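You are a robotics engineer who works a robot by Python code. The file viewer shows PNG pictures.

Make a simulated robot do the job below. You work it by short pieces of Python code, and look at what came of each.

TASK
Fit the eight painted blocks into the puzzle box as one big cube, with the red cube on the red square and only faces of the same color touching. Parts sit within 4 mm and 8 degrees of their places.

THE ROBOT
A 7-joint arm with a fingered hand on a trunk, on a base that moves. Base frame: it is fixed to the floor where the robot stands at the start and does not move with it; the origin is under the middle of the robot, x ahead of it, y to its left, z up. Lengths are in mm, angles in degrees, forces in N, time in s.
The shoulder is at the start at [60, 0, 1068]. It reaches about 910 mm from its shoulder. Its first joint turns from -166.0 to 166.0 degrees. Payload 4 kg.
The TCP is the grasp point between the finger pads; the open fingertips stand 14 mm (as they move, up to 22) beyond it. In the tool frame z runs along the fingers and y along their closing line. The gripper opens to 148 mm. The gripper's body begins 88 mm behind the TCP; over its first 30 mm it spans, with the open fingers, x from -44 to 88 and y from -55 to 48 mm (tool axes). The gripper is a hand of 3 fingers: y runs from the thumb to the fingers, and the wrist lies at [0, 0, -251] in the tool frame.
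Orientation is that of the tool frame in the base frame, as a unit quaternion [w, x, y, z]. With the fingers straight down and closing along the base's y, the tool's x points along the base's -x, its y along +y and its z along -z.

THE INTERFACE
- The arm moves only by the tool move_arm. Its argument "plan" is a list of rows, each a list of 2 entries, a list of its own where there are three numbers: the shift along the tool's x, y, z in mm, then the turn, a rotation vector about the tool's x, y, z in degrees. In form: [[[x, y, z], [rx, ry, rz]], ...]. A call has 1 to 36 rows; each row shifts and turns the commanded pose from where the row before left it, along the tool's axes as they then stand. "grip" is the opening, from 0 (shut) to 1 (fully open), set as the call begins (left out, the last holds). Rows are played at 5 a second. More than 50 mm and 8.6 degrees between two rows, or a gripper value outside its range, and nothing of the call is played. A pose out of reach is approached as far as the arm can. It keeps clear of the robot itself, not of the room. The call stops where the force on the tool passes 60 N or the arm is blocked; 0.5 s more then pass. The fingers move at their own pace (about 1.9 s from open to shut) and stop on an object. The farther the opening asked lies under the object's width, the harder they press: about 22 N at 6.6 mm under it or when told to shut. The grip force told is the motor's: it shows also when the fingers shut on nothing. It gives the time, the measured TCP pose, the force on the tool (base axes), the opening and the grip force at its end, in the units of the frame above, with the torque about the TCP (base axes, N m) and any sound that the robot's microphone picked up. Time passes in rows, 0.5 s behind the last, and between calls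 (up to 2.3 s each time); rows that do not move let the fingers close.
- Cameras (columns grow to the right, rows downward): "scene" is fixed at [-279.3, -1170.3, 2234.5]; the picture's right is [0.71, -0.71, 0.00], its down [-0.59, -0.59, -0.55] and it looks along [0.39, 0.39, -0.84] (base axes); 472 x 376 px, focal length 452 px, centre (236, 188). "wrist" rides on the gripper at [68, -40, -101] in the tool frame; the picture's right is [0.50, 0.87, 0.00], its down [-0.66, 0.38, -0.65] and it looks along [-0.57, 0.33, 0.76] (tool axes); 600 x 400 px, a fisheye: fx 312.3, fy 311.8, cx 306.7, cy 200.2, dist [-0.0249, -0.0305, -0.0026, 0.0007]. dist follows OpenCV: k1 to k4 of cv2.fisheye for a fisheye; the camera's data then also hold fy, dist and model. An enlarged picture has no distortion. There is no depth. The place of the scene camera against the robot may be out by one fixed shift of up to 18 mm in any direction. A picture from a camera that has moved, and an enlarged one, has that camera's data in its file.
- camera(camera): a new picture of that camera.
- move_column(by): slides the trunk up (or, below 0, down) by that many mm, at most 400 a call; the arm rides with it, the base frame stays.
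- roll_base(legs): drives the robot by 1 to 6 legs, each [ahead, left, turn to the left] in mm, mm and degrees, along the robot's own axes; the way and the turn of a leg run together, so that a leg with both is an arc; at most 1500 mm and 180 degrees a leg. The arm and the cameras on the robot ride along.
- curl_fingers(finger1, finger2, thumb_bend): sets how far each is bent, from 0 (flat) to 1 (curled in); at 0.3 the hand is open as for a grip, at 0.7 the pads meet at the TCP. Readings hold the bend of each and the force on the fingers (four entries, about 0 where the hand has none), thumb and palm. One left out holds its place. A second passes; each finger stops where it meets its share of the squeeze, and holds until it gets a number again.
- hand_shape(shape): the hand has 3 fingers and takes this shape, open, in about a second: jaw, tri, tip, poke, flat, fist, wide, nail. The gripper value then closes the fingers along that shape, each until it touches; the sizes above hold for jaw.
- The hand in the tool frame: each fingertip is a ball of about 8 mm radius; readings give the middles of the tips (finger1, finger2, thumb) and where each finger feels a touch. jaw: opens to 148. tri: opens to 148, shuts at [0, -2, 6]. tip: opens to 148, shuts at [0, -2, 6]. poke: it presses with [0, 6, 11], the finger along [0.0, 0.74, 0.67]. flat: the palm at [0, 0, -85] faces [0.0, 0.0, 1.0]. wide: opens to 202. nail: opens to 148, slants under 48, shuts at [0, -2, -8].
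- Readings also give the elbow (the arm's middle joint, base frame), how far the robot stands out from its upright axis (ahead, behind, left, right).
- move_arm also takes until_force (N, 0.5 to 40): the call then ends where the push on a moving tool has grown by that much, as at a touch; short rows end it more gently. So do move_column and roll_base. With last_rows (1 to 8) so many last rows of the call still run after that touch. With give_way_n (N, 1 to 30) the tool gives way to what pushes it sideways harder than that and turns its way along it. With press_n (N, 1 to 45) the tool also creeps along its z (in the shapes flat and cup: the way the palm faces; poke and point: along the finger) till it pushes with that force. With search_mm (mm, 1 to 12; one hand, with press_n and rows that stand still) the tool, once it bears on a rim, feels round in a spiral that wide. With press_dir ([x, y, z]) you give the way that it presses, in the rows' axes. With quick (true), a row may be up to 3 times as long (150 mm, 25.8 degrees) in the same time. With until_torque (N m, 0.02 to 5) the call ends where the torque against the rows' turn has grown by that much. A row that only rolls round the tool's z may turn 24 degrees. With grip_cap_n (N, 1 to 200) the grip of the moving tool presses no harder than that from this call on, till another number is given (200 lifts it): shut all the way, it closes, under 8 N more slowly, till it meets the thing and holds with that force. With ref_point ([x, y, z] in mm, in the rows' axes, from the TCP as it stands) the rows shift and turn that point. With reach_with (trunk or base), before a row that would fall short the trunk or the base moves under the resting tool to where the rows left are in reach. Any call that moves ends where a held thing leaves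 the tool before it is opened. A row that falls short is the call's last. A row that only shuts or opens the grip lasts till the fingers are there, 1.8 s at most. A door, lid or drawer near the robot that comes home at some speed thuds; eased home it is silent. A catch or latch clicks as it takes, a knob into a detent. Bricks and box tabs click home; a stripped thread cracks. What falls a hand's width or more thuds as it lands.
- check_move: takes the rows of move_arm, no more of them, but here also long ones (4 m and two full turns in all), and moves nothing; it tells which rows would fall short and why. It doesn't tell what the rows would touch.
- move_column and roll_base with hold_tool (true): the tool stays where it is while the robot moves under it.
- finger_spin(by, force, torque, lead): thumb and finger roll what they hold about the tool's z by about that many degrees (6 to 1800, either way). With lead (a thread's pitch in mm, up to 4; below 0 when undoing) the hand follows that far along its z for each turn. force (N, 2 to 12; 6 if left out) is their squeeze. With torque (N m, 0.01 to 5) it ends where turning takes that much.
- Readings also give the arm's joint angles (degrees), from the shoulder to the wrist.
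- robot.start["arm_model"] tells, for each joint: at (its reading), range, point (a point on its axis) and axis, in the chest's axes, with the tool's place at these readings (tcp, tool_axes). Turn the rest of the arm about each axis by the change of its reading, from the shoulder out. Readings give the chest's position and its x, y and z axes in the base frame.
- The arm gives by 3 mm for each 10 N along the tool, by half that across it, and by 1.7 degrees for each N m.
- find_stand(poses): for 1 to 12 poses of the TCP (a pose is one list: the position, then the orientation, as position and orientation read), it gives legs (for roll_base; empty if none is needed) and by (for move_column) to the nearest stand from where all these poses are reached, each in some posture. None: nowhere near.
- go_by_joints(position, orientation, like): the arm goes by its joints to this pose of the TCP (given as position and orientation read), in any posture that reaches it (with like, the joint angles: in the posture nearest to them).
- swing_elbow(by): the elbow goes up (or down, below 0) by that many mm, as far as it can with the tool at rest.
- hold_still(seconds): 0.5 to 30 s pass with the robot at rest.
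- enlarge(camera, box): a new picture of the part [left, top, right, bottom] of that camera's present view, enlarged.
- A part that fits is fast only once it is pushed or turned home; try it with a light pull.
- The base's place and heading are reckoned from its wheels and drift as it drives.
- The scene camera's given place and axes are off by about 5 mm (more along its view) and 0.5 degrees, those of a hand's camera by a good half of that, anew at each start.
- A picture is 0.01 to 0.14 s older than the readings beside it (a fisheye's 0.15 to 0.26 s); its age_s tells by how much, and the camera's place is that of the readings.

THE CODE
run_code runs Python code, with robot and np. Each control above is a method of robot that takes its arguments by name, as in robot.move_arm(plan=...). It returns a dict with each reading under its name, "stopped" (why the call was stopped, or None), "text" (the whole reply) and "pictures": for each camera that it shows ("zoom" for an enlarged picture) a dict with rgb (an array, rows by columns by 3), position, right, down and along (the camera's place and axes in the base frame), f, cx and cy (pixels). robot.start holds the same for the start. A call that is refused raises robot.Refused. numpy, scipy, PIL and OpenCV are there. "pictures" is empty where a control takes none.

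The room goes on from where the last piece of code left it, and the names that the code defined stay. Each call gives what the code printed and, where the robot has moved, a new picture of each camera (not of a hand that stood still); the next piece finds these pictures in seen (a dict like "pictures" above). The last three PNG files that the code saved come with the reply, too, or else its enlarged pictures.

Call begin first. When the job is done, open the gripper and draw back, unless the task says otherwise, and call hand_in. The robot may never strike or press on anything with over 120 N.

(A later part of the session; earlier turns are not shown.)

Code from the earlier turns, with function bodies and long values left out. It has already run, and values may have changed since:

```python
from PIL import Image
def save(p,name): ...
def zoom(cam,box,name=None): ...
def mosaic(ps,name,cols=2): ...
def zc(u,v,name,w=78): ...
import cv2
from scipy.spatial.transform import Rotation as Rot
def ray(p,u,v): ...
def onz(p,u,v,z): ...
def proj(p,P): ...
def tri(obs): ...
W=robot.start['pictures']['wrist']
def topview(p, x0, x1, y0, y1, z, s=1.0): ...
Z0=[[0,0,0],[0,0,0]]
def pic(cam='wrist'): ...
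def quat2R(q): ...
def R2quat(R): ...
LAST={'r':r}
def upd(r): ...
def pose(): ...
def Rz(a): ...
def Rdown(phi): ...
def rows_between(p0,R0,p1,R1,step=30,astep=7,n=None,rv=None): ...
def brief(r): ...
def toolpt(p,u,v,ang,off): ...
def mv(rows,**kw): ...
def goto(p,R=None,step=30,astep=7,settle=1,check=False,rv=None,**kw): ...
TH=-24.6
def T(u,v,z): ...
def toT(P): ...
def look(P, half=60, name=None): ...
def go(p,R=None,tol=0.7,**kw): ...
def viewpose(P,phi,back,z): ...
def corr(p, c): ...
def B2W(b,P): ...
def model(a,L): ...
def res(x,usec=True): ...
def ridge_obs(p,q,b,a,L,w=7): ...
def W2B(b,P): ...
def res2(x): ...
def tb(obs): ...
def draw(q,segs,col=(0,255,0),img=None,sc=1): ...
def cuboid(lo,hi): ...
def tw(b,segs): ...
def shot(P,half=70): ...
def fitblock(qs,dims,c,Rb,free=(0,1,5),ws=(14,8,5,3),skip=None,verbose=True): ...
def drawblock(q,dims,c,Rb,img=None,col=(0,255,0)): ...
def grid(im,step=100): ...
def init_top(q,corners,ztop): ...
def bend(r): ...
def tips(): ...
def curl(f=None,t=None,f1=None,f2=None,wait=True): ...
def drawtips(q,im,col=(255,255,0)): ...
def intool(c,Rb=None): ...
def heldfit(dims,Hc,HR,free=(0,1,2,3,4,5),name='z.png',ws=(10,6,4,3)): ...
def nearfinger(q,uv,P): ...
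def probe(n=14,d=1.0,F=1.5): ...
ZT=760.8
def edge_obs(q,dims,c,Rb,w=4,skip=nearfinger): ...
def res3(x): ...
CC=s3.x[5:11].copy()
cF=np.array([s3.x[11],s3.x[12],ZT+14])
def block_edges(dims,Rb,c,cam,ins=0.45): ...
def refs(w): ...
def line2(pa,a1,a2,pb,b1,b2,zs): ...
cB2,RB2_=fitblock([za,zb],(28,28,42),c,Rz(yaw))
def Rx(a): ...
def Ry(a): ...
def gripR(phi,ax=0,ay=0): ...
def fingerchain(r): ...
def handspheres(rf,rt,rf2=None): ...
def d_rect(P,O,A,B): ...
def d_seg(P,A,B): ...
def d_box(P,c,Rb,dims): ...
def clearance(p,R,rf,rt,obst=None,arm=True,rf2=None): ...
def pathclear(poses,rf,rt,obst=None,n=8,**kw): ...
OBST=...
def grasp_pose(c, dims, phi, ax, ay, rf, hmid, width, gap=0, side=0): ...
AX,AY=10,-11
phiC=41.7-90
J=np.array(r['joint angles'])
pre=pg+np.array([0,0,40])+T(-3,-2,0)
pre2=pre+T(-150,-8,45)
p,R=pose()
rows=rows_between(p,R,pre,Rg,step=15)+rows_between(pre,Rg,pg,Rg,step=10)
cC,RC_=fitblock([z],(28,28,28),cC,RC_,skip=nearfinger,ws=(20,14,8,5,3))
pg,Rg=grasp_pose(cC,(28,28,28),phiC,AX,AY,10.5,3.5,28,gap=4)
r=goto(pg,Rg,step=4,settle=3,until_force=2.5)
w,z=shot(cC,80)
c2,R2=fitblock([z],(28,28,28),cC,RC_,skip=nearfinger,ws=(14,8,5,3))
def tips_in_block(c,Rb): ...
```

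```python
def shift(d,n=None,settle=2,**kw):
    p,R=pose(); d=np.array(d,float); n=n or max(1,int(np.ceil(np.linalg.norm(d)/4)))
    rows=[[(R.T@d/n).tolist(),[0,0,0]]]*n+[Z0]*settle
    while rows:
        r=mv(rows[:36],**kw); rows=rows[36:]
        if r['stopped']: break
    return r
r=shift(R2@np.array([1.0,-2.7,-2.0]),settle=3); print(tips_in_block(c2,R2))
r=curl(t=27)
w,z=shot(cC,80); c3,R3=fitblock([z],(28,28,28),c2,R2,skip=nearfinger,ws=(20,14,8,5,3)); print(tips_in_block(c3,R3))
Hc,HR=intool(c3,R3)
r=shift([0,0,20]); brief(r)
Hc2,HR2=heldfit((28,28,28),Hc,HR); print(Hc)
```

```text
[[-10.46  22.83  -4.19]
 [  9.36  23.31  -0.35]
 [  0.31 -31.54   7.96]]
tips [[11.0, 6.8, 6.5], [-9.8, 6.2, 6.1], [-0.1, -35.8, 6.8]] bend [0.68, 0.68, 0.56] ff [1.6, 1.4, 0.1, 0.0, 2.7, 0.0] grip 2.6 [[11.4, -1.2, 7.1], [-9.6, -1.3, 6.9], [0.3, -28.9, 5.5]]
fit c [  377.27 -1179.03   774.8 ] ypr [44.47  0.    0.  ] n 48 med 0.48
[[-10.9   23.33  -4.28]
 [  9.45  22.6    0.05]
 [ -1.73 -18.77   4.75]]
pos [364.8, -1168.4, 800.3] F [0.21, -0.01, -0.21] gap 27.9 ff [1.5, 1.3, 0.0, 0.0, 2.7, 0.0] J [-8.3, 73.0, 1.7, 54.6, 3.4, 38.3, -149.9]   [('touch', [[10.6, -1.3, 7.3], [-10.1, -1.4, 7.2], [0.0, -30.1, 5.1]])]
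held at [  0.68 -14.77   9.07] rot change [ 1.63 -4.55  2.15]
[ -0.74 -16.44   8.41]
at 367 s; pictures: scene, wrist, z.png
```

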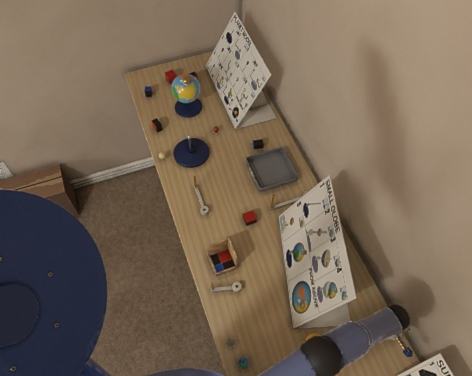

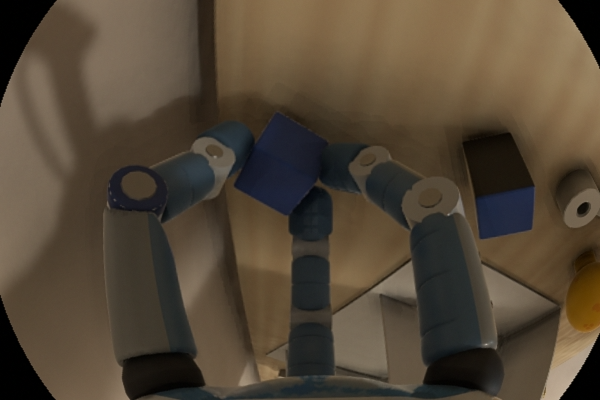

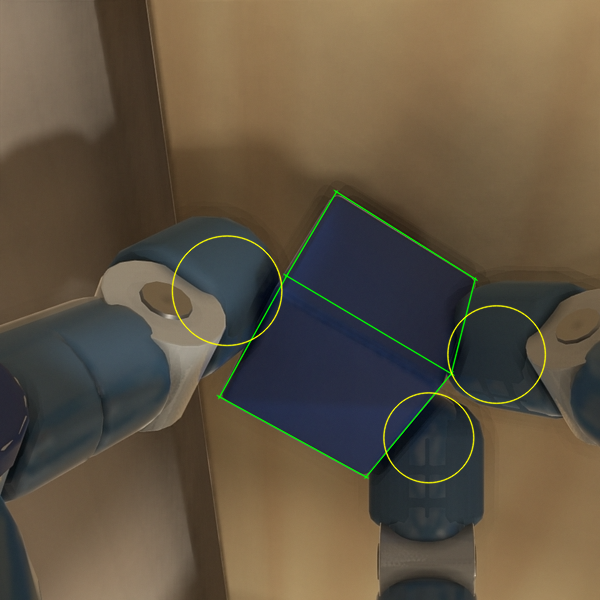

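```python
p,R=pose()
r=goto(p+T(-15,-3,45),R,step=8); r=goto(T(660,-935,885),R,step=15); r=goto(T(540,-950,960),R,step=20); brief(r)
Rp=Rz(-64)@R
r=go(T(460,-760,940),Rp); brief(r); print(toT(r['elbow']))
w,z=shot(T(460,-760,775),120); save(w,'a.png')
```

```text
pos [96.6, -1085.9, 963.5] F [0.3, -1.2, -1.0] gap 28.0 ff [1.3, 1.3, 0.1, 0.1, 2.7, 0.0] J [-8.8, 16.5, 2.6, 131.5, 8.5, 18.1, -152.5]   [('touch', [[11.4, -1.0, 7.0], [-9.8, -0.5, 7.2], [-0.7, -30.2, 5.4]])]
pos [100.9, -881.8, 941.5] F [0.29, 0.15, -0.18] gap 27.9 ff [1.5, 1.1, 0.0, 0.0, 2.7, 0.1] J [-79.4, 33.6, -34.4, 115.2, 6.4, 36.2, -47.6]   [('touch', [[10.7, -0.6, 6.7], [-9.8, -1.9, 6.4], [0.7, -30.2, 6.6]])]
[ 214.92 -845.36 1410.  ]
at 379 s; pictures: scene, wrist, a.png
```

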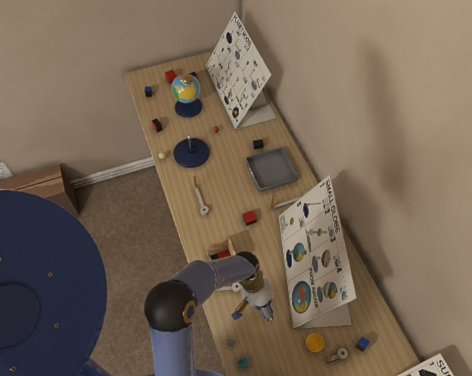

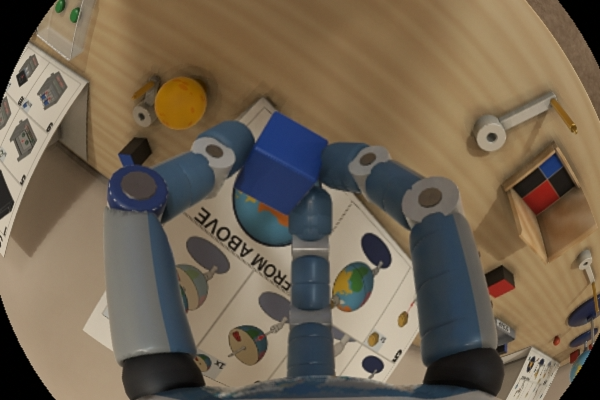

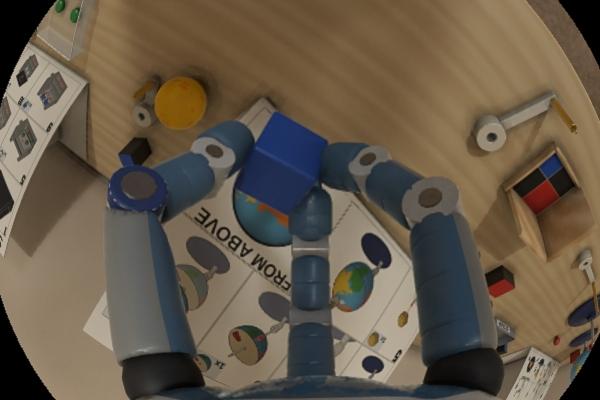

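```python
def setdown(zblock,Hc,F=1.5,pre=6,n=14,d=1.0):
    p,R=pose(); c=p+R@Hc
    dz=zblock+pre-c[2]
    if dz<-1: r=goto(p+[0,0,dz],R,step=5,settle=3,until_force=max(F,2.5))
    if not LAST['r']['stopped']: r=shift([0,0,-n*d],n=n,settle=0,until_force=F)
    r=upd(robot.hold_still(seconds=0.5)); brief(r); p,R=pose(); print('block centre now',p+R@Hc)
    return r
r=go(T(460,-750,820),Rp)
setdown(ZT+14,Hc)
p,R=pose(); c=p+R@Hc; c[2]=ZT+14; Rb=Rz(Rot.from_matrix(R@HR).as_euler('ZYX',degrees=True)[0])
w,z1=shot(c,80); c1,R1=fitblock([z1],(28,28,28),c,Rb,skip=nearfinger)
r=curl(f=17,t=45)
w,z2=shot(c,80); c2,R2=fitblock([z2],(28,28,28),c1,R1,skip=nearfinger)
mosaic([drawtips(z1,drawblock(z1,(28,28,28),c1,R1)),drawtips(z2,drawblock(z2,(28,28,28),c2,R2))],'m.png')
```

```text
STOPPED: stopped in row 6: the force on the tool changed by as much as was asked; the commanded pose now lies on the row's line, as far along as the tool got
pos [106.1, -872.3, 782.3] F [-0.09, -0.2, 0.24] gap 27.9 ff [1.4, 1.2, 0.0, 0.0, 2.8, 0.0] J [-71.5, 56.2, -23.5, 109.3, 14.5, 20.0, -48.4]   [('touch', [[10.7, -0.3, 7.3], [-9.4, -1.4, 6.4], [0.5, -30.0, 5.5]])]
block centre now [ 101.58 -889.47  777.19]
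fit c [ 104.2  -889.86  774.8 ] ypr [-18.59   0.     0.  ] n 55 med 0.6
tips [[14.5, 8.7, 6.6], [-14.4, 8.2, 5.5], [0.2, -44.1, 6.0]] bend [0.65, 0.65, 0.5] ff [0.1, 0.0, 0.0, 0.1, 0.0, 0.1] grip 0.1 None
fit c [ 103.3  -890.67  774.8 ] ypr [-20.26   0.     0.  ] n 62 med 0.44
at 389 s; pictures: scene, wrist, m.png
```

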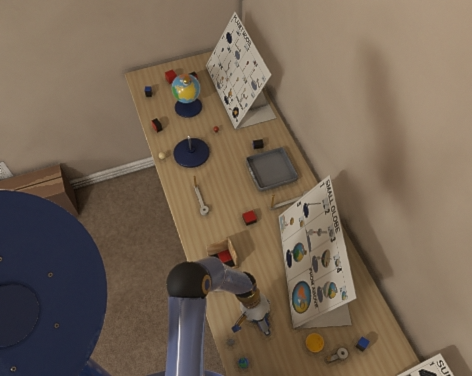

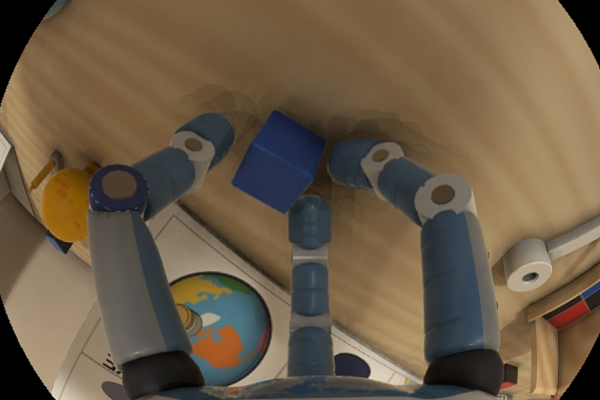

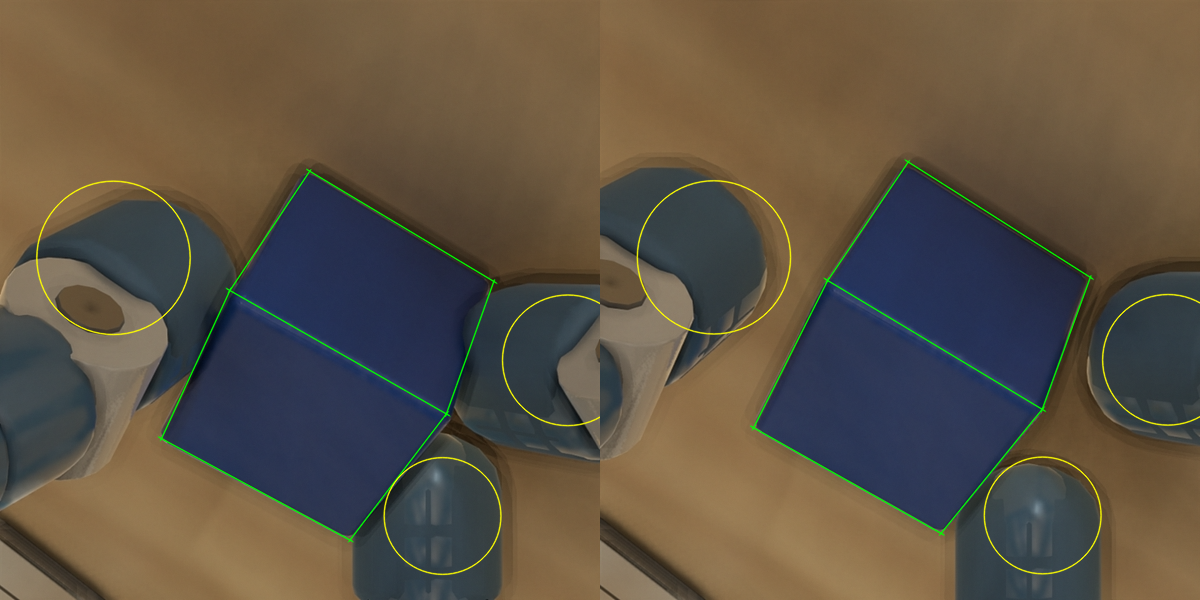

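```python
cC,RC_=c2,R2
p,R=pose(); r=goto(p+[0,0,40],R,step=8); r=go(T(470,-800,960),Rdown(-130))
r=go(T(600,-960,930),Rdown(-145)); brief(r)
OBST.pop('cube')
print(clearance(*pose(),17,45))
r=mv([Z0]*9,grip=0.6)
w,z=shot(cB2,60); c2,R2=fitblock([z],(28,28,42),cB2,Rz(100),skip=nearfinger); Image.fromarray(drawblock(z,(28,28,42),c2,R2)).save('z.png')
```

```text
pos [145.4, -1121.9, 931.3] F [-0.26, 0.11, -0.07] gap 40.6 ff [0.0, 0.0, 0.0, 0.0, 0.0, 0.0] J [-32.4, 36.6, -28.5, 107.4, 25.0, 42.2, -68.5]   []
{'sign2': (86.4, 'palm'), 'sign3': (157.0, 'f22'), 'wall': (220.4, 'f22'), 'table': (156.5, 'th0'), 'pin': (110.8, 'f20'), 'hub': (147.0, 'f20'), 'sun': (112.4, 'f10'), 'BB2': (149.6, 'f20'), 'globe': (144.1, 'th0'), 'tape': (130.8, 'th0')}
fit c [  277.23 -1150.02   781.8 ] ypr [98.48  0.    0.  ] n 82 med 0.51
at 402 s; pictures: scene, wrist, z.png
```

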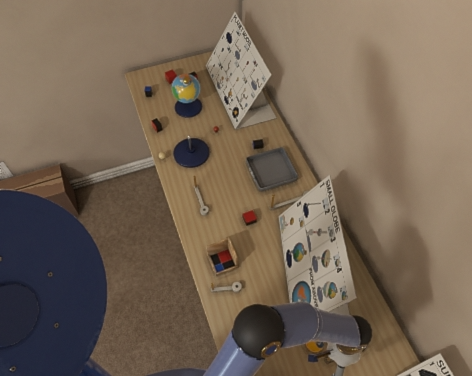

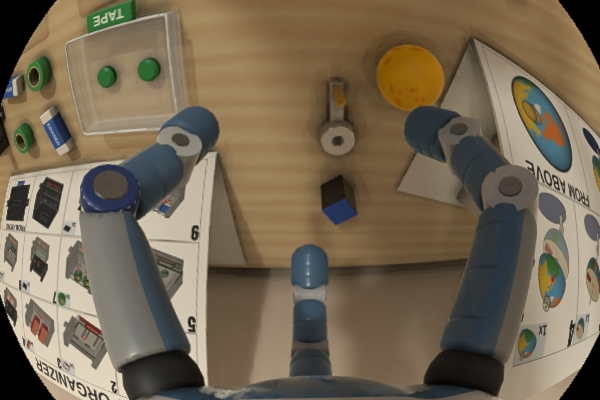

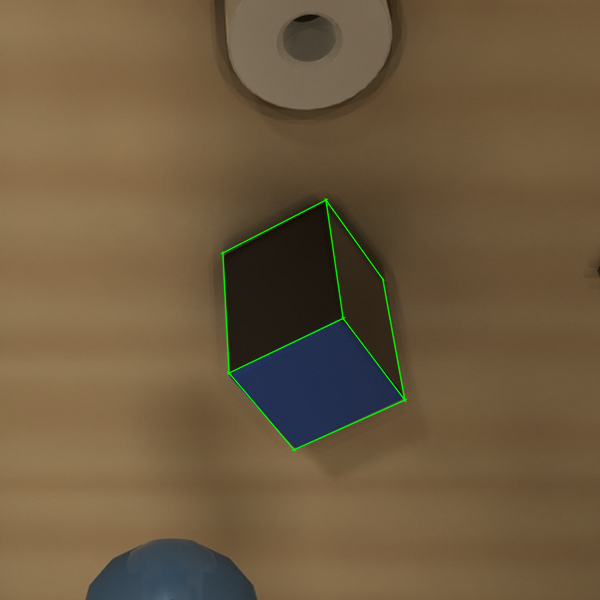

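```python
cB2,RB2_=c2,R2
print('hub',toT(onz(z,310,38,ZT+12)),'tape corner',toT(onz(w,184,133,ZT+30)),toT(onz(w,172,14,ZT+30)))
OBST['tape']=lambda P:d_box(P,T(600,-1130,781),Rz(TH),(130,130,45))
phiB=98.5
pg,Rg=grasp_pose(cB2,(28,28,42),phiB,0,50,10.5,7,28,gap=4,side=-2.5)
pre=pg+np.array([0,0,40]); pre2=pre+T(-60,0,40); pre3=T(620,-950,960)
print(toT(pg),toT(pg-251*Rg[:,2]))
print(pathclear([(pre3,Rg),(pre2,Rg),(pre,Rg),(pg,Rg)],10.5,47))
r=curl(f=11,t=47)
r=go(T(540,-960,1000),Rdown(-200)); r=go(T(540,-960,1000),Rdown(phiB)); brief(r)
p,R=pose(); print(pathclear([(p,R),(pre3,Rg)],10.5,47))
rows=rows_between(p,R,pre3,Rg)+rows_between(pre3,Rg,pre2,Rg)+rows_between(pre2,Rg,pre,Rg)+rows_between(pre,Rg,pg,Rg)
print(robot.check_move(plan=rows)['text'])
```

```text
hub [ 664.81 -933.5   772.8 ] tape corner [  642.07 -1076.73   790.8 ] [  529.69 -1069.59   790.8 ]
[ 735.09 -949.82  792.66] [  574.02 -1054.82   954.  ]
{'sign2': (67.6, 'th0'), 'sign3': (35.6, 'palm'), 'wall': (122.4, 'f10'), 'table': (12.5, 'f20'), 'pin': (37.8, 'palm'), 'hub': (28.6, 'th1'), 'sun': (55.0, 'th2'), 'BB2': (2.0, 'f20'), 'globe': (124.6, 'wrist'), 'tape': (36.9, 'palm')}
tips [[22.1, 12.0, 8.3], [-20.4, 11.6, 8.9], [-0.3, -49.0, 6.0]] bend [0.6, 0.6, 0.48] ff [0.0, 0.1, 0.1, 0.0, 0.1, 0.1] grip 0.1 None
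pos [91.7, -1097.4, 999.5] F [0.01, 0.0, 0.1] gap 40.9 ff [0.0, 0.1, 0.0, 0.0, 0.0, 0.1] J [-63.2, 32.9, -64.0, 117.6, 37.6, 53.3, 37.1]   []
{'sign2': (79.1, 'th0'), 'sign3': (169.8, 'f20'), 'wall': (237.5, 'f10'), 'table': (179.8, 'f20'), 'pin': (133.7, 'f20'), 'hub': (167.7, 'f20'), 'sun': (130.8, 'th0'), 'BB2': (166.0, 'f20'), 'globe': (151.6, 'palm'), 'tape': (154.7, 'f22')}
every row is in reach
fingertips at the last pose, as now bent (base frame): [[287.0, -1174.0, 799.0], [273.0, -1176.0, 783.0], [272.0, -1121.0, 791.0]]
at 413 s; pictures: scene, wrist
```

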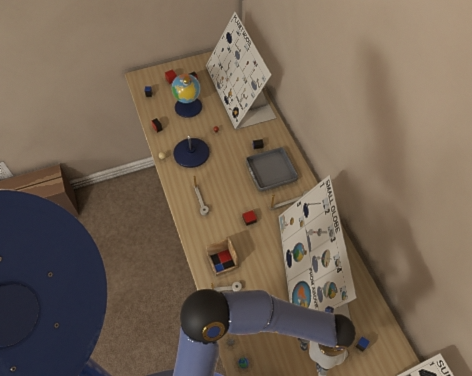

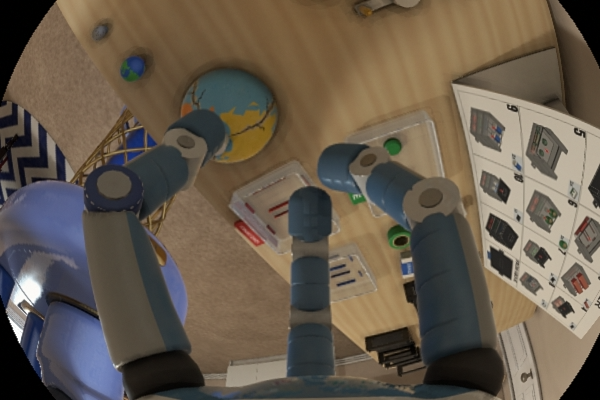

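```python
r=go(pre3,Rg,step=15,astep=5); brief(r); print(toT(r['elbow']))
r=go(pre2,Rg,step=15); brief(r); print(toT(r['elbow']))
r=goto(pre,Rg,step=5,settle=3,until_force=4); brief(r); print(toT(r['elbow']),tips())
w,z=shot(cB2,80); c2,R2=fitblock([z],(28,28,42),cB2,RB2_,skip=nearfinger,ws=(20,14,8,5,3)); Image.fromarray(drawtips(z,drawblock(z,(28,28,42),c2,R2))).save('z.png')
```

```text
pos [167.4, -1123.6, 959.6] F [-0.15, 0.29, 0.25] gap 41.0 ff [0.1, 0.1, 0.0, 0.0, 0.0, 0.0] J [-33.5, 34.7, -39.8, 139.1, 130.7, 54.4, -59.2]   []
[ 348.26 -945.88 1408.6 ]
pos [218.8, -1144.5, 872.6] F [0.26, -0.3, -0.05] gap 41.0 ff [0.0, 0.0, 0.0, 0.0, 0.0, 0.0] J [-28.4, 54.5, -33.7, 124.7, 138.6, 59.9, -58.7]   []
[ 422.82 -923.51 1317.3 ]
pos [272.3, -1170.1, 833.3] F [0.03, -0.31, -0.44] gap 41.0 ff [0.0, 0.1, 0.0, 0.0, 0.1, 0.1] J [-23.8, 63.3, -31.0, 109.1, 136.8, 55.7, -53.1]   []
[ 449.66 -932.89 1270.1 ] [[ 11.5   5.9   5.8]
 [-10.5   6.    6. ]
 [ -0.3 -49.    6. ]]
fit c [  279.82 -1151.07   781.8 ] ypr [99.51  0.    0.  ] n 78 med 0.74
at 425 s; pictures: scene, wrist, z.png
```

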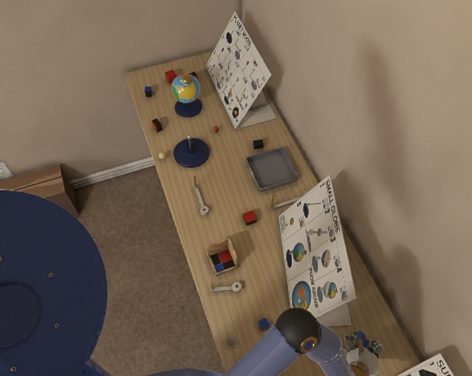

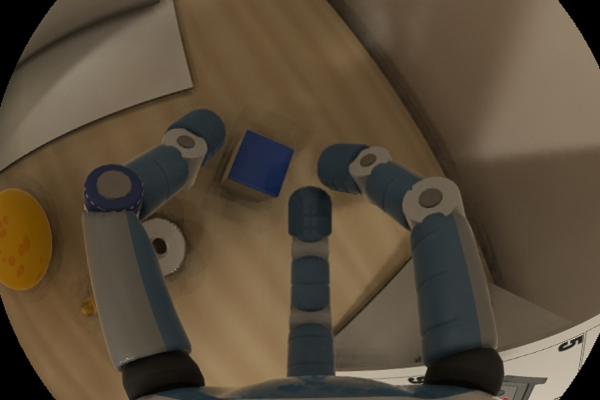

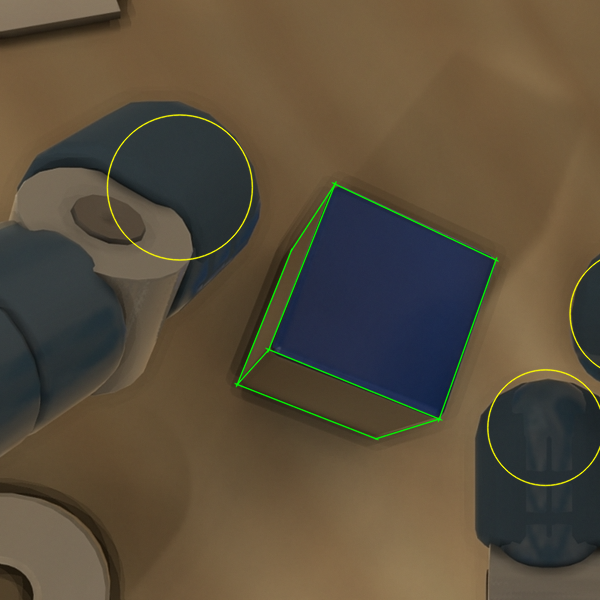

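```python
cB2,RB2_=c2,Rz(99); phiB=99
pg,Rg=grasp_pose(cB2,(28,28,42),phiB,0,50,10.5,7,28,gap=4,side=-2.5)
r=go(pg+[0,0,30],Rg)
r=goto(pg,Rg,step=4,settle=3,until_force=2.5); brief(r)
w,z=shot(cB2,100); c2,R2=fitblock([z],(28,28,42),cB2,RB2_,skip=nearfinger,ws=(20,14,8,5,3)); Image.fromarray(drawtips(z,drawblock(z,(28,28,42),c2,R2))).save('z.png')
print(tips_in_block(c2,R2))
```

```text
pos [276.8, -1171.5, 791.6] F [-0.19, -0.02, 0.0] gap 41.0 ff [0.1, 0.1, 0.0, 0.0, 0.1, 0.0] J [-22.6, 69.8, -29.2, 104.7, 140.6, 56.6, -55.7]   []
fit c [  279.09 -1151.38   781.8 ] ypr [99.52  0.    0.  ] n 81 med 0.63
[[-25.6   -6.16  14.97]
 [-25.58   7.88  -1.97]
 [ 29.36   0.54   5.58]]
at 430 s; pictures: scene, wrist, z.png
```

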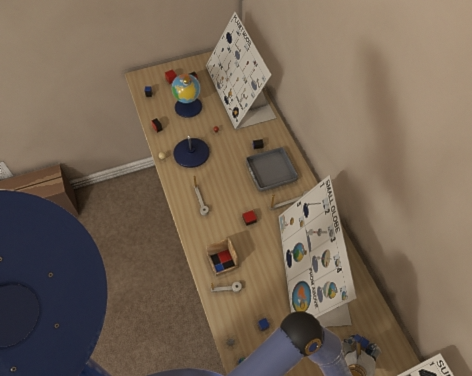

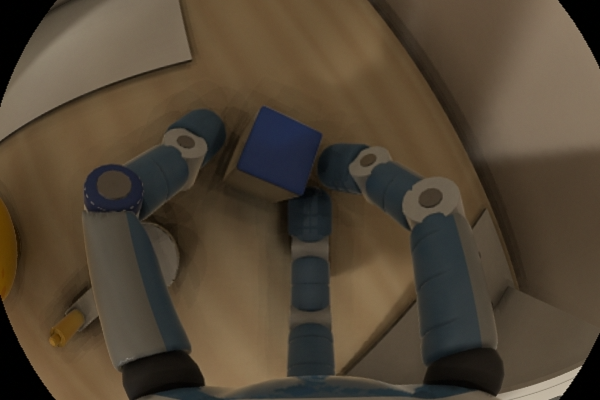

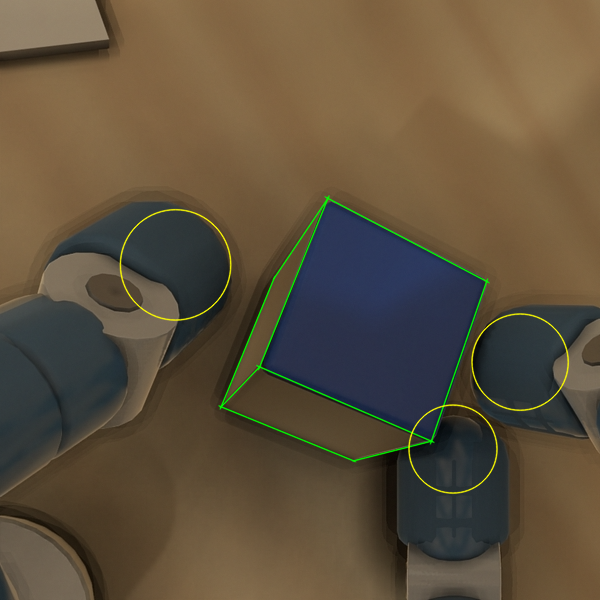

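```python
r=shift(R2@np.array([3.2,2.2,0]),settle=3,n=2); print(tips_in_block(c2,R2))
r=mv([Z0],grip_cap_n=7)
r=curl(t=27)
w,z=shot(cB2,100); c3,R3=fitblock([z],(28,28,42),c2,R2,skip=nearfinger,ws=(20,14,8,5,3)); print(tips_in_block(c3,R3))
Hc,HR=intool(c3,R3)
r=shift([0,0,30]); brief(r)
Hc2,HR2=heldfit((28,28,42),Hc,HR); print(Hc)
```

```text
[[-22.27  -3.27  14.27]
 [-22.26  10.77  -2.67]
 [ 32.68   3.43   4.88]]
tips [[10.2, 6.6, 6.1], [-10.4, 5.9, 6.4], [0.3, -35.0, 6.6]] bend [0.68, 0.68, 0.57] ff [1.8, 2.0, 0.0, 0.0, 3.5, 0.0] grip 3.1 [[9.8, -0.4, 5.8], [-9.5, -1.3, 6.7], [-0.2, -28.6, 6.8]]
fit c [  280.59 -1152.29   781.8 ] ypr [95.5  0.   0. ] n 68 med 0.86
[[-21.69  -2.86  13.29]
 [-21.8   10.22  -2.65]
 [ 19.47   5.48   5.21]]
pos [274.5, -1170.0, 822.1] F [-0.33, -0.09, -0.36] gap 26.8 ff [1.8, 1.8, 0.0, 0.0, 3.6, 0.0] J [-23.9, 65.4, -30.8, 107.9, 138.4, 56.2, -54.1]   [('touch', [[10.5, -1.1, 6.8], [-9.7, -0.9, 5.3], [0.4, -29.2, 7.3]])]
held at [ -2.14 -14.11  13.66] rot change [-0.5   2.34 -3.1 ]
[ -0.93 -15.27  13.36]
at 437 s; pictures: scene, wrist, z.png
```

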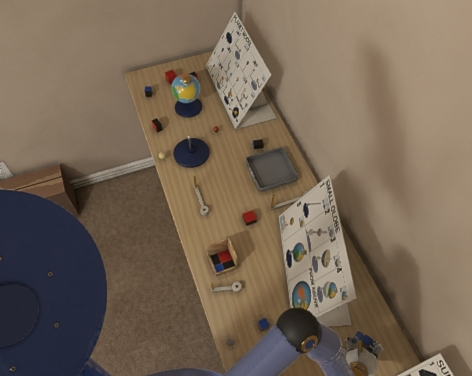

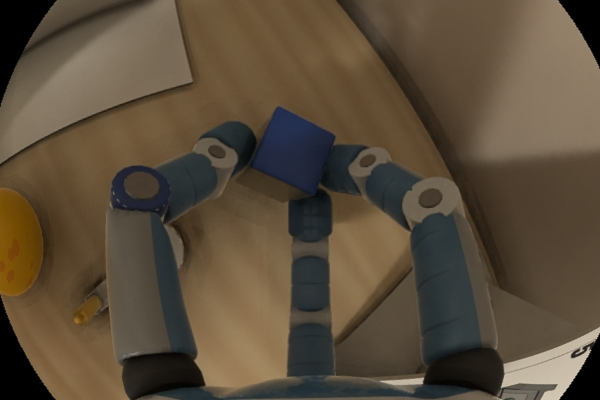

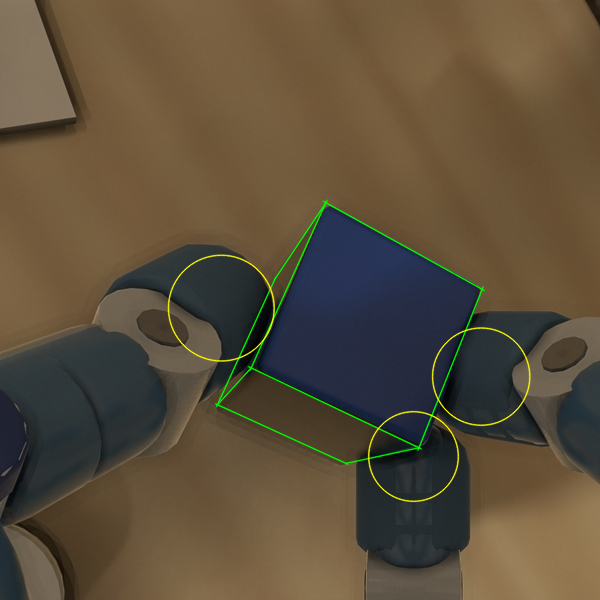

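```python
HcB,HRB=Hc2,Rg.T@RB2_
r=goto(pre2+[0,0,10],Rg,step=12); r=goto(pre3,Rg,step=20); brief(r)
r=go(T(540,-960,1030),Rdown(phiB),astep=5,step=15); brief(r)
r=go(T(480,-1000,1080),Rdown(phiB+60)); brief(r)
r=upd(robot.roll_base(legs=[[-105,0,0],[0,585,0]])); print(r['stopped'],r['robot x, y, heading'],toT(r['chest position']),toT(r['position']),r['stands out']); brief(r)
```

```text
pos [166.6, -1123.3, 960.6] F [-0.3, -0.1, 0.3] gap 26.8 ff [1.7, 1.8, 0.0, 0.0, 3.6, 0.0] J [-34.0, 35.2, -40.6, 138.7, 129.4, 54.8, -58.2]   [('touch', [[10.2, -0.9, 6.2], [-9.7, -1.0, 5.9], [0.4, -29.0, 7.6]])]
pos [91.8, -1098.6, 1031.3] F [0.29, 0.04, -0.69] gap 26.4 ff [1.4, 1.6, 0.0, 0.0, 3.1, 0.0] J [-62.7, 26.4, -62.1, 115.7, 28.8, 54.7, 43.7]   [('touch', [[10.1, -0.6, 6.6], [-9.9, -1.3, 5.3], [0.3, -29.8, 7.1]])]
pos [20.0, -1109.8, 1082.1] F [-0.08, -0.05, -0.12] gap 26.4 ff [1.4, 1.5, 0.0, 0.1, 3.0, 0.1] J [-66.9, -0.2, -59.5, 124.4, -0.3, 55.8, 5.6]   [('touch', [[9.4, -1.0, 6.6], [-9.8, -0.8, 5.9], [-0.2, -29.2, 6.6]])]
None [-215.7, -430.2, -23.3] [ -18.81 -479.01 1147.4 ] [ 361.19 -432.17 1081.5 ] [430.0, 305.0, 319.0, 304.0]
pos [148.5, -543.3, 1081.5] F [-0.1, 0.1, -1.3] gap 26.4 ff [1.4, 1.5, 0.1, 0.0, 3.0, 0.1] J [-66.9, -0.2, -59.5, 124.3, -0.2, 55.8, 5.5]   [('touch', [[9.4, 0.2, 6.2], [-9.6, -0.6, 6.1], [0.5, -29.4, 7.3]])]
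at 455 s; pictures: scene, wrist
```

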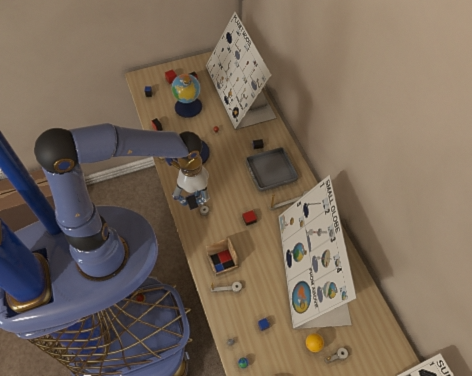

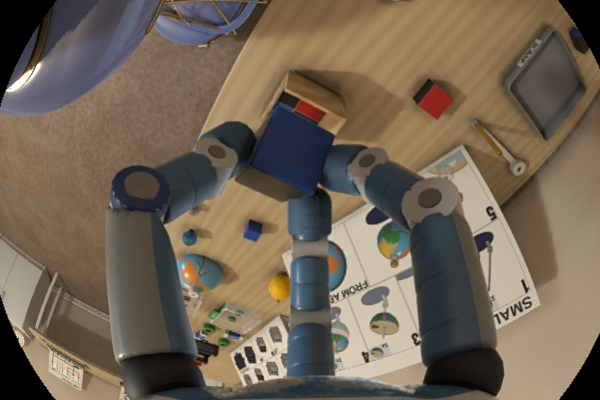

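```python
w=seen['wrist']; w['tR']=pose()[1]; w=corr(w,CC)
print('RBflat now',toT(onz(w,435,101,ZT+28)),'was',toT(cF))
Wc=dict(W); Wc['tR']=Rdown(-90); Wc=corr(Wc,CC)
print('left foot tip',toT(onz(Wc,359,168,20)),toT(onz(Wc,385,285,40)))
for n,u,v,z in[('RB1',332,279,ZT+21),('Rcube',341,335,ZT+21),('BB1',369,316,ZT+21),('ball',292,234,ZT+13),('pole base',241,244,ZT+10),('globe base',295,307,ZT+10),('redball',223,287,ZT+10),('corner',415,321,ZT)]:
    print(n,toT(onz(Wc,u,v,z)))
r=go(T(430,-300,1080),Rdown(-140)); brief(r)
```

```text
RBflat now [ 550.6  -391.15  788.8 ] was [ 561.67 -387.41  774.8 ]
left foot tip [340.33 436.34  20.  ] [ 633.71 1332.31   40.  ]
RB1 [345.02 135.52 781.8 ]
Rcube [474.7  395.36 781.8 ]
BB1 [358.35 338.96 781.8 ]
ball [334.66 -16.03 773.8 ]
pole base [434.3  -46.46 770.8 ]
globe base [491.45 200.92 770.8 ]
redball [578.87  39.75 770.8 ]
corner [283.45 507.43 760.8 ]
pos [265.8, -451.6, 1081.3] F [0.03, 0.41, -0.25] gap 26.3 ff [1.5, 1.5, 0.0, 0.0, 3.1, 0.0] J [-58.2, 20.7, -42.7, 103.2, 15.6, 62.2, -53.4]   [('touch', [[9.1, -0.7, 5.9], [-10.2, -2.0, 6.0], [-0.1, -29.6, 7.0]])]
at 459 s; pictures: scene, wrist
```

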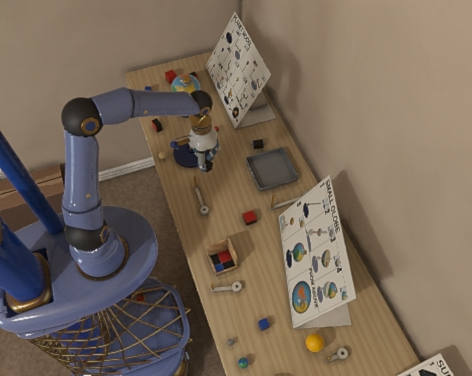

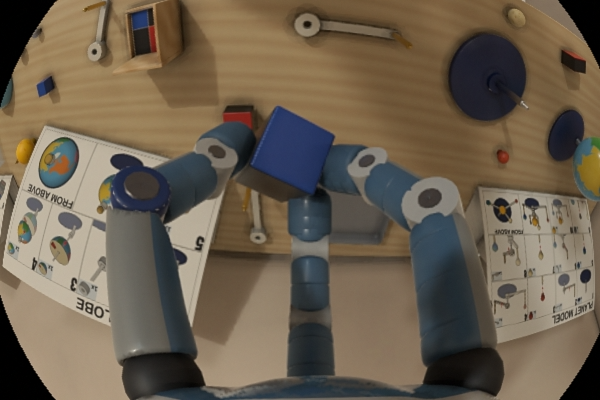

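```python
r=upd(robot.roll_base(legs=[[0,440,0],[72,0,0]])); print(r['stopped'],r['robot x, y, heading'],toT(r['chest position']),toT(r['position']),r['stands out']); brief(r)
w,z=shot(T(500,350,780),100); wL=w
r=go(T(480,-150,1080),Rdown(-170)); brief(r)
w,z=shot(T(500,-350,780),100); wM=w
mosaic([cv2.resize(np.asarray(x['rgb']),None,fx=1.5,fy=1.5,interpolation=cv2.INTER_CUBIC) for x in (wL,wM)],'m2.png')
```

```text
None [11.2, -72.2, -23.7] [  40.03  -60.53 1146.8 ] [ 488.93  119.26 1079.3 ] [509.0, 346.0, 311.0, 317.0]
pos [494.2, -95.1, 1079.3] F [0.1, 0.2, 0.1] gap 26.3 ff [1.4, 1.5, 0.0, 0.1, 3.1, 0.0] J [-58.0, 20.5, -42.6, 103.6, 15.9, 61.8, -53.7]   [('touch', [[10.2, -1.4, 6.3], [-9.3, -1.2, 5.5], [-0.3, -28.7, 6.8]])]
pos [373.0, -336.0, 1082.4] F [-0.28, -0.45, -0.21] gap 26.3 ff [1.6, 1.5, 0.0, 0.0, 3.1, 0.0] J [-33.0, 16.8, -55.4, 111.3, 15.9, 60.2, -62.9]   [('touch', [[9.4, -0.5, 6.3], [-9.7, -1.4, 6.2], [0.0, -28.5, 7.5]])]
at 469 s; pictures: scene, wrist, m2.png
```

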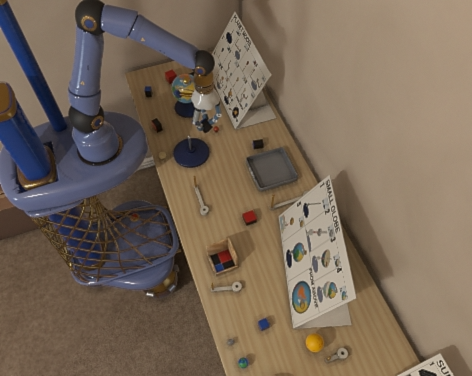

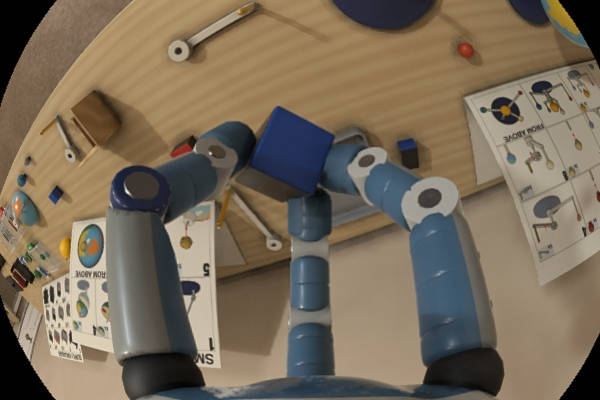

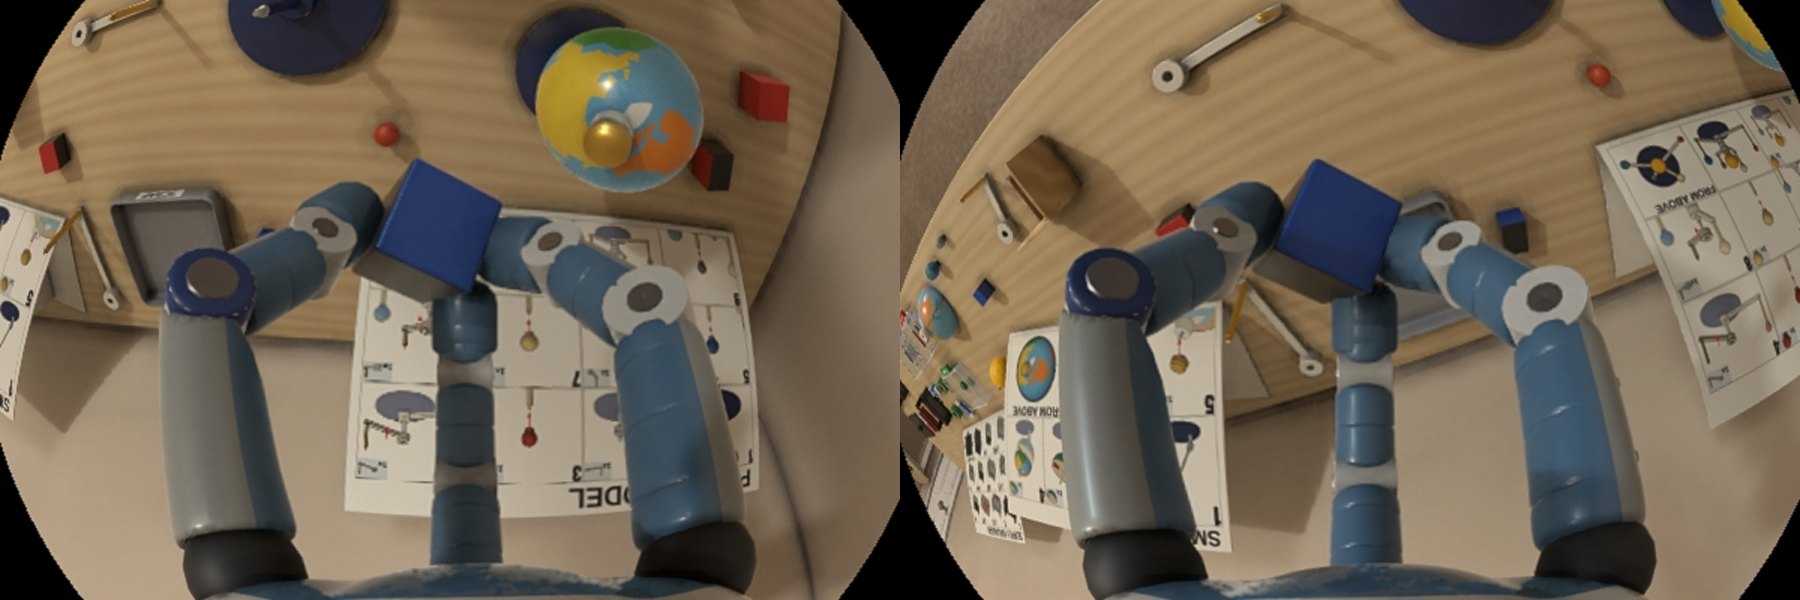

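```python
k=1/1.5
def tt(w,u,v,z): return toT(onz(w,u*k,v*k,z)).round(0)
print('redball',toT(tri([(wL,386*k,134*k),(wM,699*k,74*k)])[0]))
print('hub1',tt(wM,268,76,ZT+10),'pin base',tt(wM,385,12,ZT+5),'RBflat',tt(wL,55,153,ZT+14),'BBly',tt(wM,612,230,ZT+14),'tray',tt(wL,112,200,ZT+25),tt(wL,220,192,ZT+25))
print('Rcube',tt(wL,765,97,ZT+21),'RB2',tt(wL,712,167,ZT+21),'globe base',tt(wL,575,65,ZT+8),'pole base',tt(wL,305,0,ZT+10))
print('sign1 bot',tt(wM,695,143,ZT),tt(wL,733,230,ZT),'sign1 top',toT(tri([(wL,345*k,511*k),(wM,810*k,428*k)])[0]))
for zz in(860,880,900,920,940,960): print(zz,'globe',tt(wL,620,110,zz),'knob',tt(wL,607,143,zz),'pole top',tt(wL,262,12,zz))
o,d1=ray(wL,620*k,110*k);_,d2=ray(wL,620*k,28*k); print('ang radius',np.degrees(np.arccos(d1@d2)),toT(o))
print('pin top', [tt(wM,365,17,zz) for zz in (820,850)])
```

```text
redball [558.68  55.07 778.03]
hub1 [ 398. -313.  771.] pin base [ 403. -190.  766.] RBflat [ 549. -395.  775.] BBly [696. -79. 775.] tray [ 622. -286.  786.] [ 619. -122.  786.]
Rcube [458. 424. 782.] RB2 [551. 382. 782.] globe base [479. 219. 769.] pole base [429. -22. 771.]
sign1 bot [637.  39. 761.] [632. 458. 761.] sign1 top [ 792.57   40.01 1022.76]
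860 globe [492. 235. 860.] knob [520. 230. 860.] pole top [431. -26. 860.]
880 globe [487. 227. 880.] knob [513. 223. 880.] pole top [429. -18. 880.]
900 globe [482. 219. 900.] knob [506. 215. 900.] pole top [428. -10. 900.]
920 globe [476. 212. 920.] knob [499. 208. 920.] pole top [426.  -1. 920.]
940 globe [471. 204. 940.] knob [493. 201. 940.] pole top [425.   7. 940.]
960 globe [466. 196. 960.] knob [486. 193. 960.] pole top [424.  16. 960.]
ang radius 10.267682359705669 [ 408.6  109.3 1184. ]
pin top [array([ 399., -196.,  820.]), array([ 399., -190.,  850.])]
at 469 s; pictures: none, as the robot has not moved
```

```python
OBST={'sign2':lambda P:d_rect(P,T(545,-815,761),T(141,-45,269),T(125,420,0)),
'sign1':lambda P:d_rect(P,T(637,39,761),T(156,1,262),T(-5,420,0)),
'table':lambda P:P[:,2]-ZT,
'globe':lambda P:np.minimum(d_seg(P,T(481,219,900),T(481,219,900))-58,d_seg(P,T(481,219,761),T(481,219,965))-16),
'gbase':lambda P:d_box(P,T(481,219,765),Rz(TH),(120,120,14)),
'pole':lambda P:d_seg(P,T(429,-22,761),T(429,-22,880))-6,
'pin1':lambda P:d_seg(P,T(401,-190,761),T(401,-190,855))-4,
'hub1':lambda P:d_seg(P,T(398,-313,765),T(401,-190,765))-14,
'tray':lambda P:d_box(P,T(705,-204,773),Rz(TH),(172,168,26)),
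'redball':lambda P:d_seg(P,T(559,55,772),T(559,55,772))-12,
'RBflat':lambda P:d_box(P,T(549,-393,775),Rz(TH),(45,45,28))}
a=np.radians(158); ex=np.array([np.cos(a),np.sin(a),0]); ey=np.array([0,0,1.]); Rb=np.stack([ex,ey,np.cross(ex,ey)],1)
Rp=Rb@HRB.T; cT=T(525,-265,ZT+14); pp=cT-Rp@HcB
print(Rp[:,2],toT(pp),toT(pp-251*Rp[:,2]))
print(pathclear([(pp+[0,0,150],Rp),(pp,Rp)],11,38))
r=go(T(520,-260,1000),Rdown(158)); brief(r)
goto(pp+[0,0,100],Rp,check=True)
```

```text
[-0.24 -0.6  -0.77] [ 538.62 -253.95  783.89] [531.31 -92.77 976.17]
{'sign2': (173.3, 'f20'), 'sign1': (185.5, 'wrist'), 'table': (4.4, 'f10'), 'globe': (211.9, 'wrist'), 'gbase': (269.2, 'wrist'), 'pole': (96.2, 'wrist'), 'pin1': (73.4, 'th2'), 'hub1': (72.0, 'th1'), 'tray': (50.4, 'f12'), 'redball': (170.8, 'cam'), 'RBflat': (97.2, 'f20')}
pos [363.5, -454.5, 1001.6] F [-0.21, 0.28, -0.31] gap 26.3 ff [1.5, 1.6, 0.1, 0.0, 3.1, 0.1] J [-11.7, 39.6, -53.6, 100.5, 36.6, 59.3, -56.8]   [('touch', [[10.2, -1.9, 5.6], [-10.4, -1.0, 5.8], [-0.3, -29.1, 6.6]])]
every row is in reach
fingertips at the last pose, as now bent (base frame): [[391.0, -454.0, 873.0], [386.0, -469.0, 886.0], [351.0, -447.0, 879.0]]
at 472 s; pictures: scene, wrist
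```

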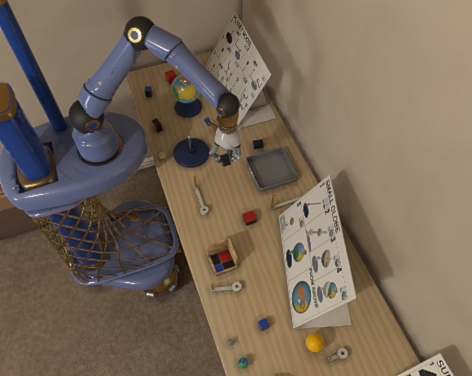

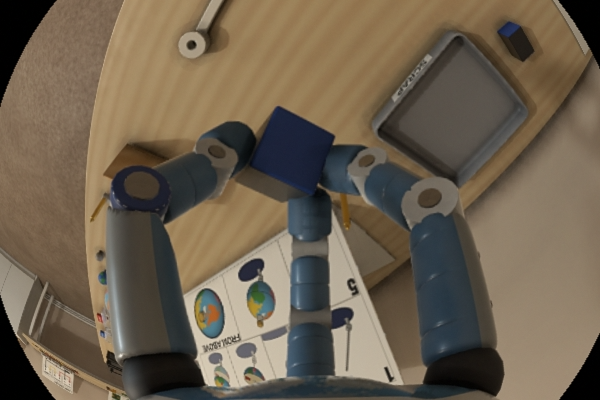

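```python
r=go(pp+[0,0,120],Rp,astep=5,step=15); brief(r)
r=go(pp+[0,0,30],Rp,step=15); brief(r)
setdown(ZT+14,HcB)
w,z=shot(cT,100); save(z,'z.png')
```

```text
pos [384.3, -455.5, 904.6] F [-0.09, 0.18, -0.31] gap 26.3 ff [1.5, 1.6, 0.1, 0.0, 3.1, 0.1] J [-40.4, 66.9, -62.3, 110.6, 33.3, 27.5, -29.2]   [('touch', [[9.9, -0.8, 5.6], [-10.3, -0.7, 6.3], [0.0, -29.5, 6.5]])]
pos [383.6, -454.8, 813.8] F [-0.22, 0.0, -0.51] gap 26.3 ff [1.4, 1.6, 0.1, 0.0, 3.1, 0.0] J [-36.4, 76.3, -54.0, 106.8, 39.3, 20.8, -26.5]   [('touch', [[9.5, -1.2, 5.5], [-9.7, -0.3, 5.4], [-0.2, -28.8, 6.9]])]
STOPPED: stopped in row 8: the force on the tool changed by as much as was asked; the commanded pose now lies on the row's line, as far along as the tool got
pos [383.7, -456.5, 784.6] F [-0.11, -0.32, 1.14] gap 26.2 ff [1.6, 1.9, 0.0, 0.1, 3.3, 0.0] J [-34.9, 80.0, -51.7, 104.0, 40.1, 19.5, -24.7]   [('touch', [[9.3, -1.3, 5.8], [-10.1, -0.9, 5.7], [-0.2, -29.2, 6.5]])]
block centre now [ 366.77 -460.86  775.38]
at 485 s; pictures: scene, wrist, z.png
```

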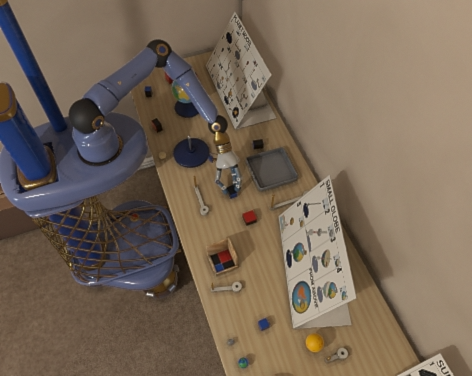

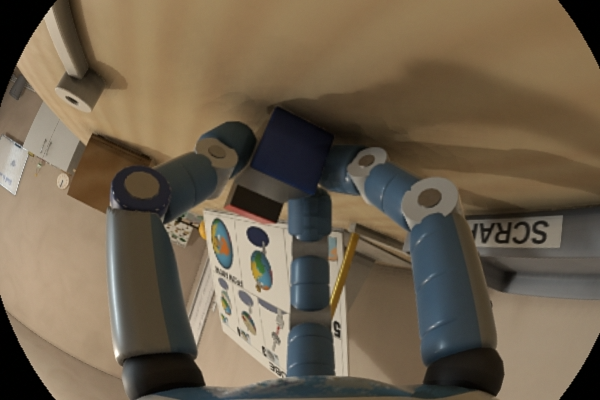

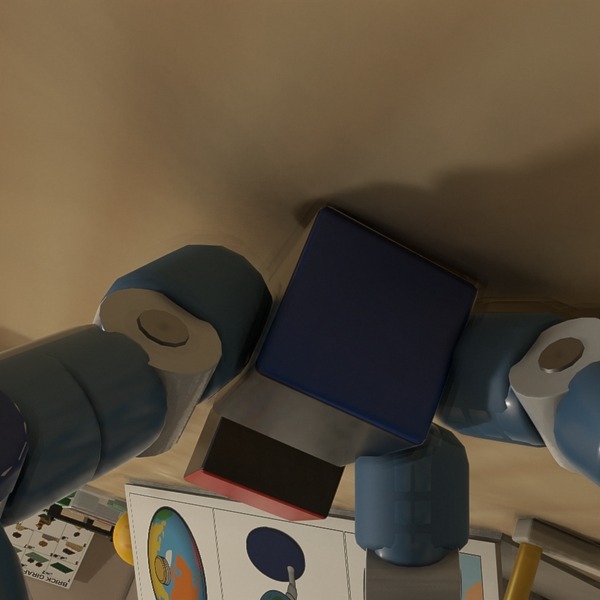

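```python
print(toT(LAST['r']['elbow']))
r=curl(f1=13,f2=15,t=45)
r=shift(T(1.5,0,3),n=2); r=shift([0,0,50],n=8)
r=go(pose()[0]+[0,0,110],Rp,step=15); r=go(T(500,-300,960),Rdown(-190),astep=5); brief(r); print(toT(r['elbow']))
r=mv([Z0]*9,grip=1.0)
r=go(T(420,-500,900),Rdown(-110)); brief(r); print(toT(r['elbow']))
w,z=shot(T(410,-515,790),100); save(z,'z.png')
```

```text
[ 388.72  115.94 1182.3 ]
tips [[12.5, 5.8, 5.8], [-12.7, 7.0, 6.2], [-0.1, -45.1, 5.5]] bend [0.67, 0.66, 0.5] ff [0.1, 0.0, 0.0, 0.0, 0.0, 0.1] grip 0.0 None
pos [329.9, -480.9, 959.8] F [0.14, -0.11, 0.01] gap 37.8 ff [0.0, 0.0, 0.1, 0.0, 0.0, 0.0] J [0.3, 39.8, -43.0, 102.1, 33.7, 51.9, -71.9]   []
[ 335.86  -79.94 1390.9 ]
pos [173.5, -630.3, 902.0] F [-0.05, 0.18, 0.2] gap 147.6 ff [0.0, 0.1, 0.0, 0.1, 0.0, 0.0] J [42.7, 50.7, -19.4, 82.6, 19.7, 50.0, -161.5]   []
[ 302.01 -256.56 1335.7 ]
at 506 s; pictures: scene, wrist, z.png
```

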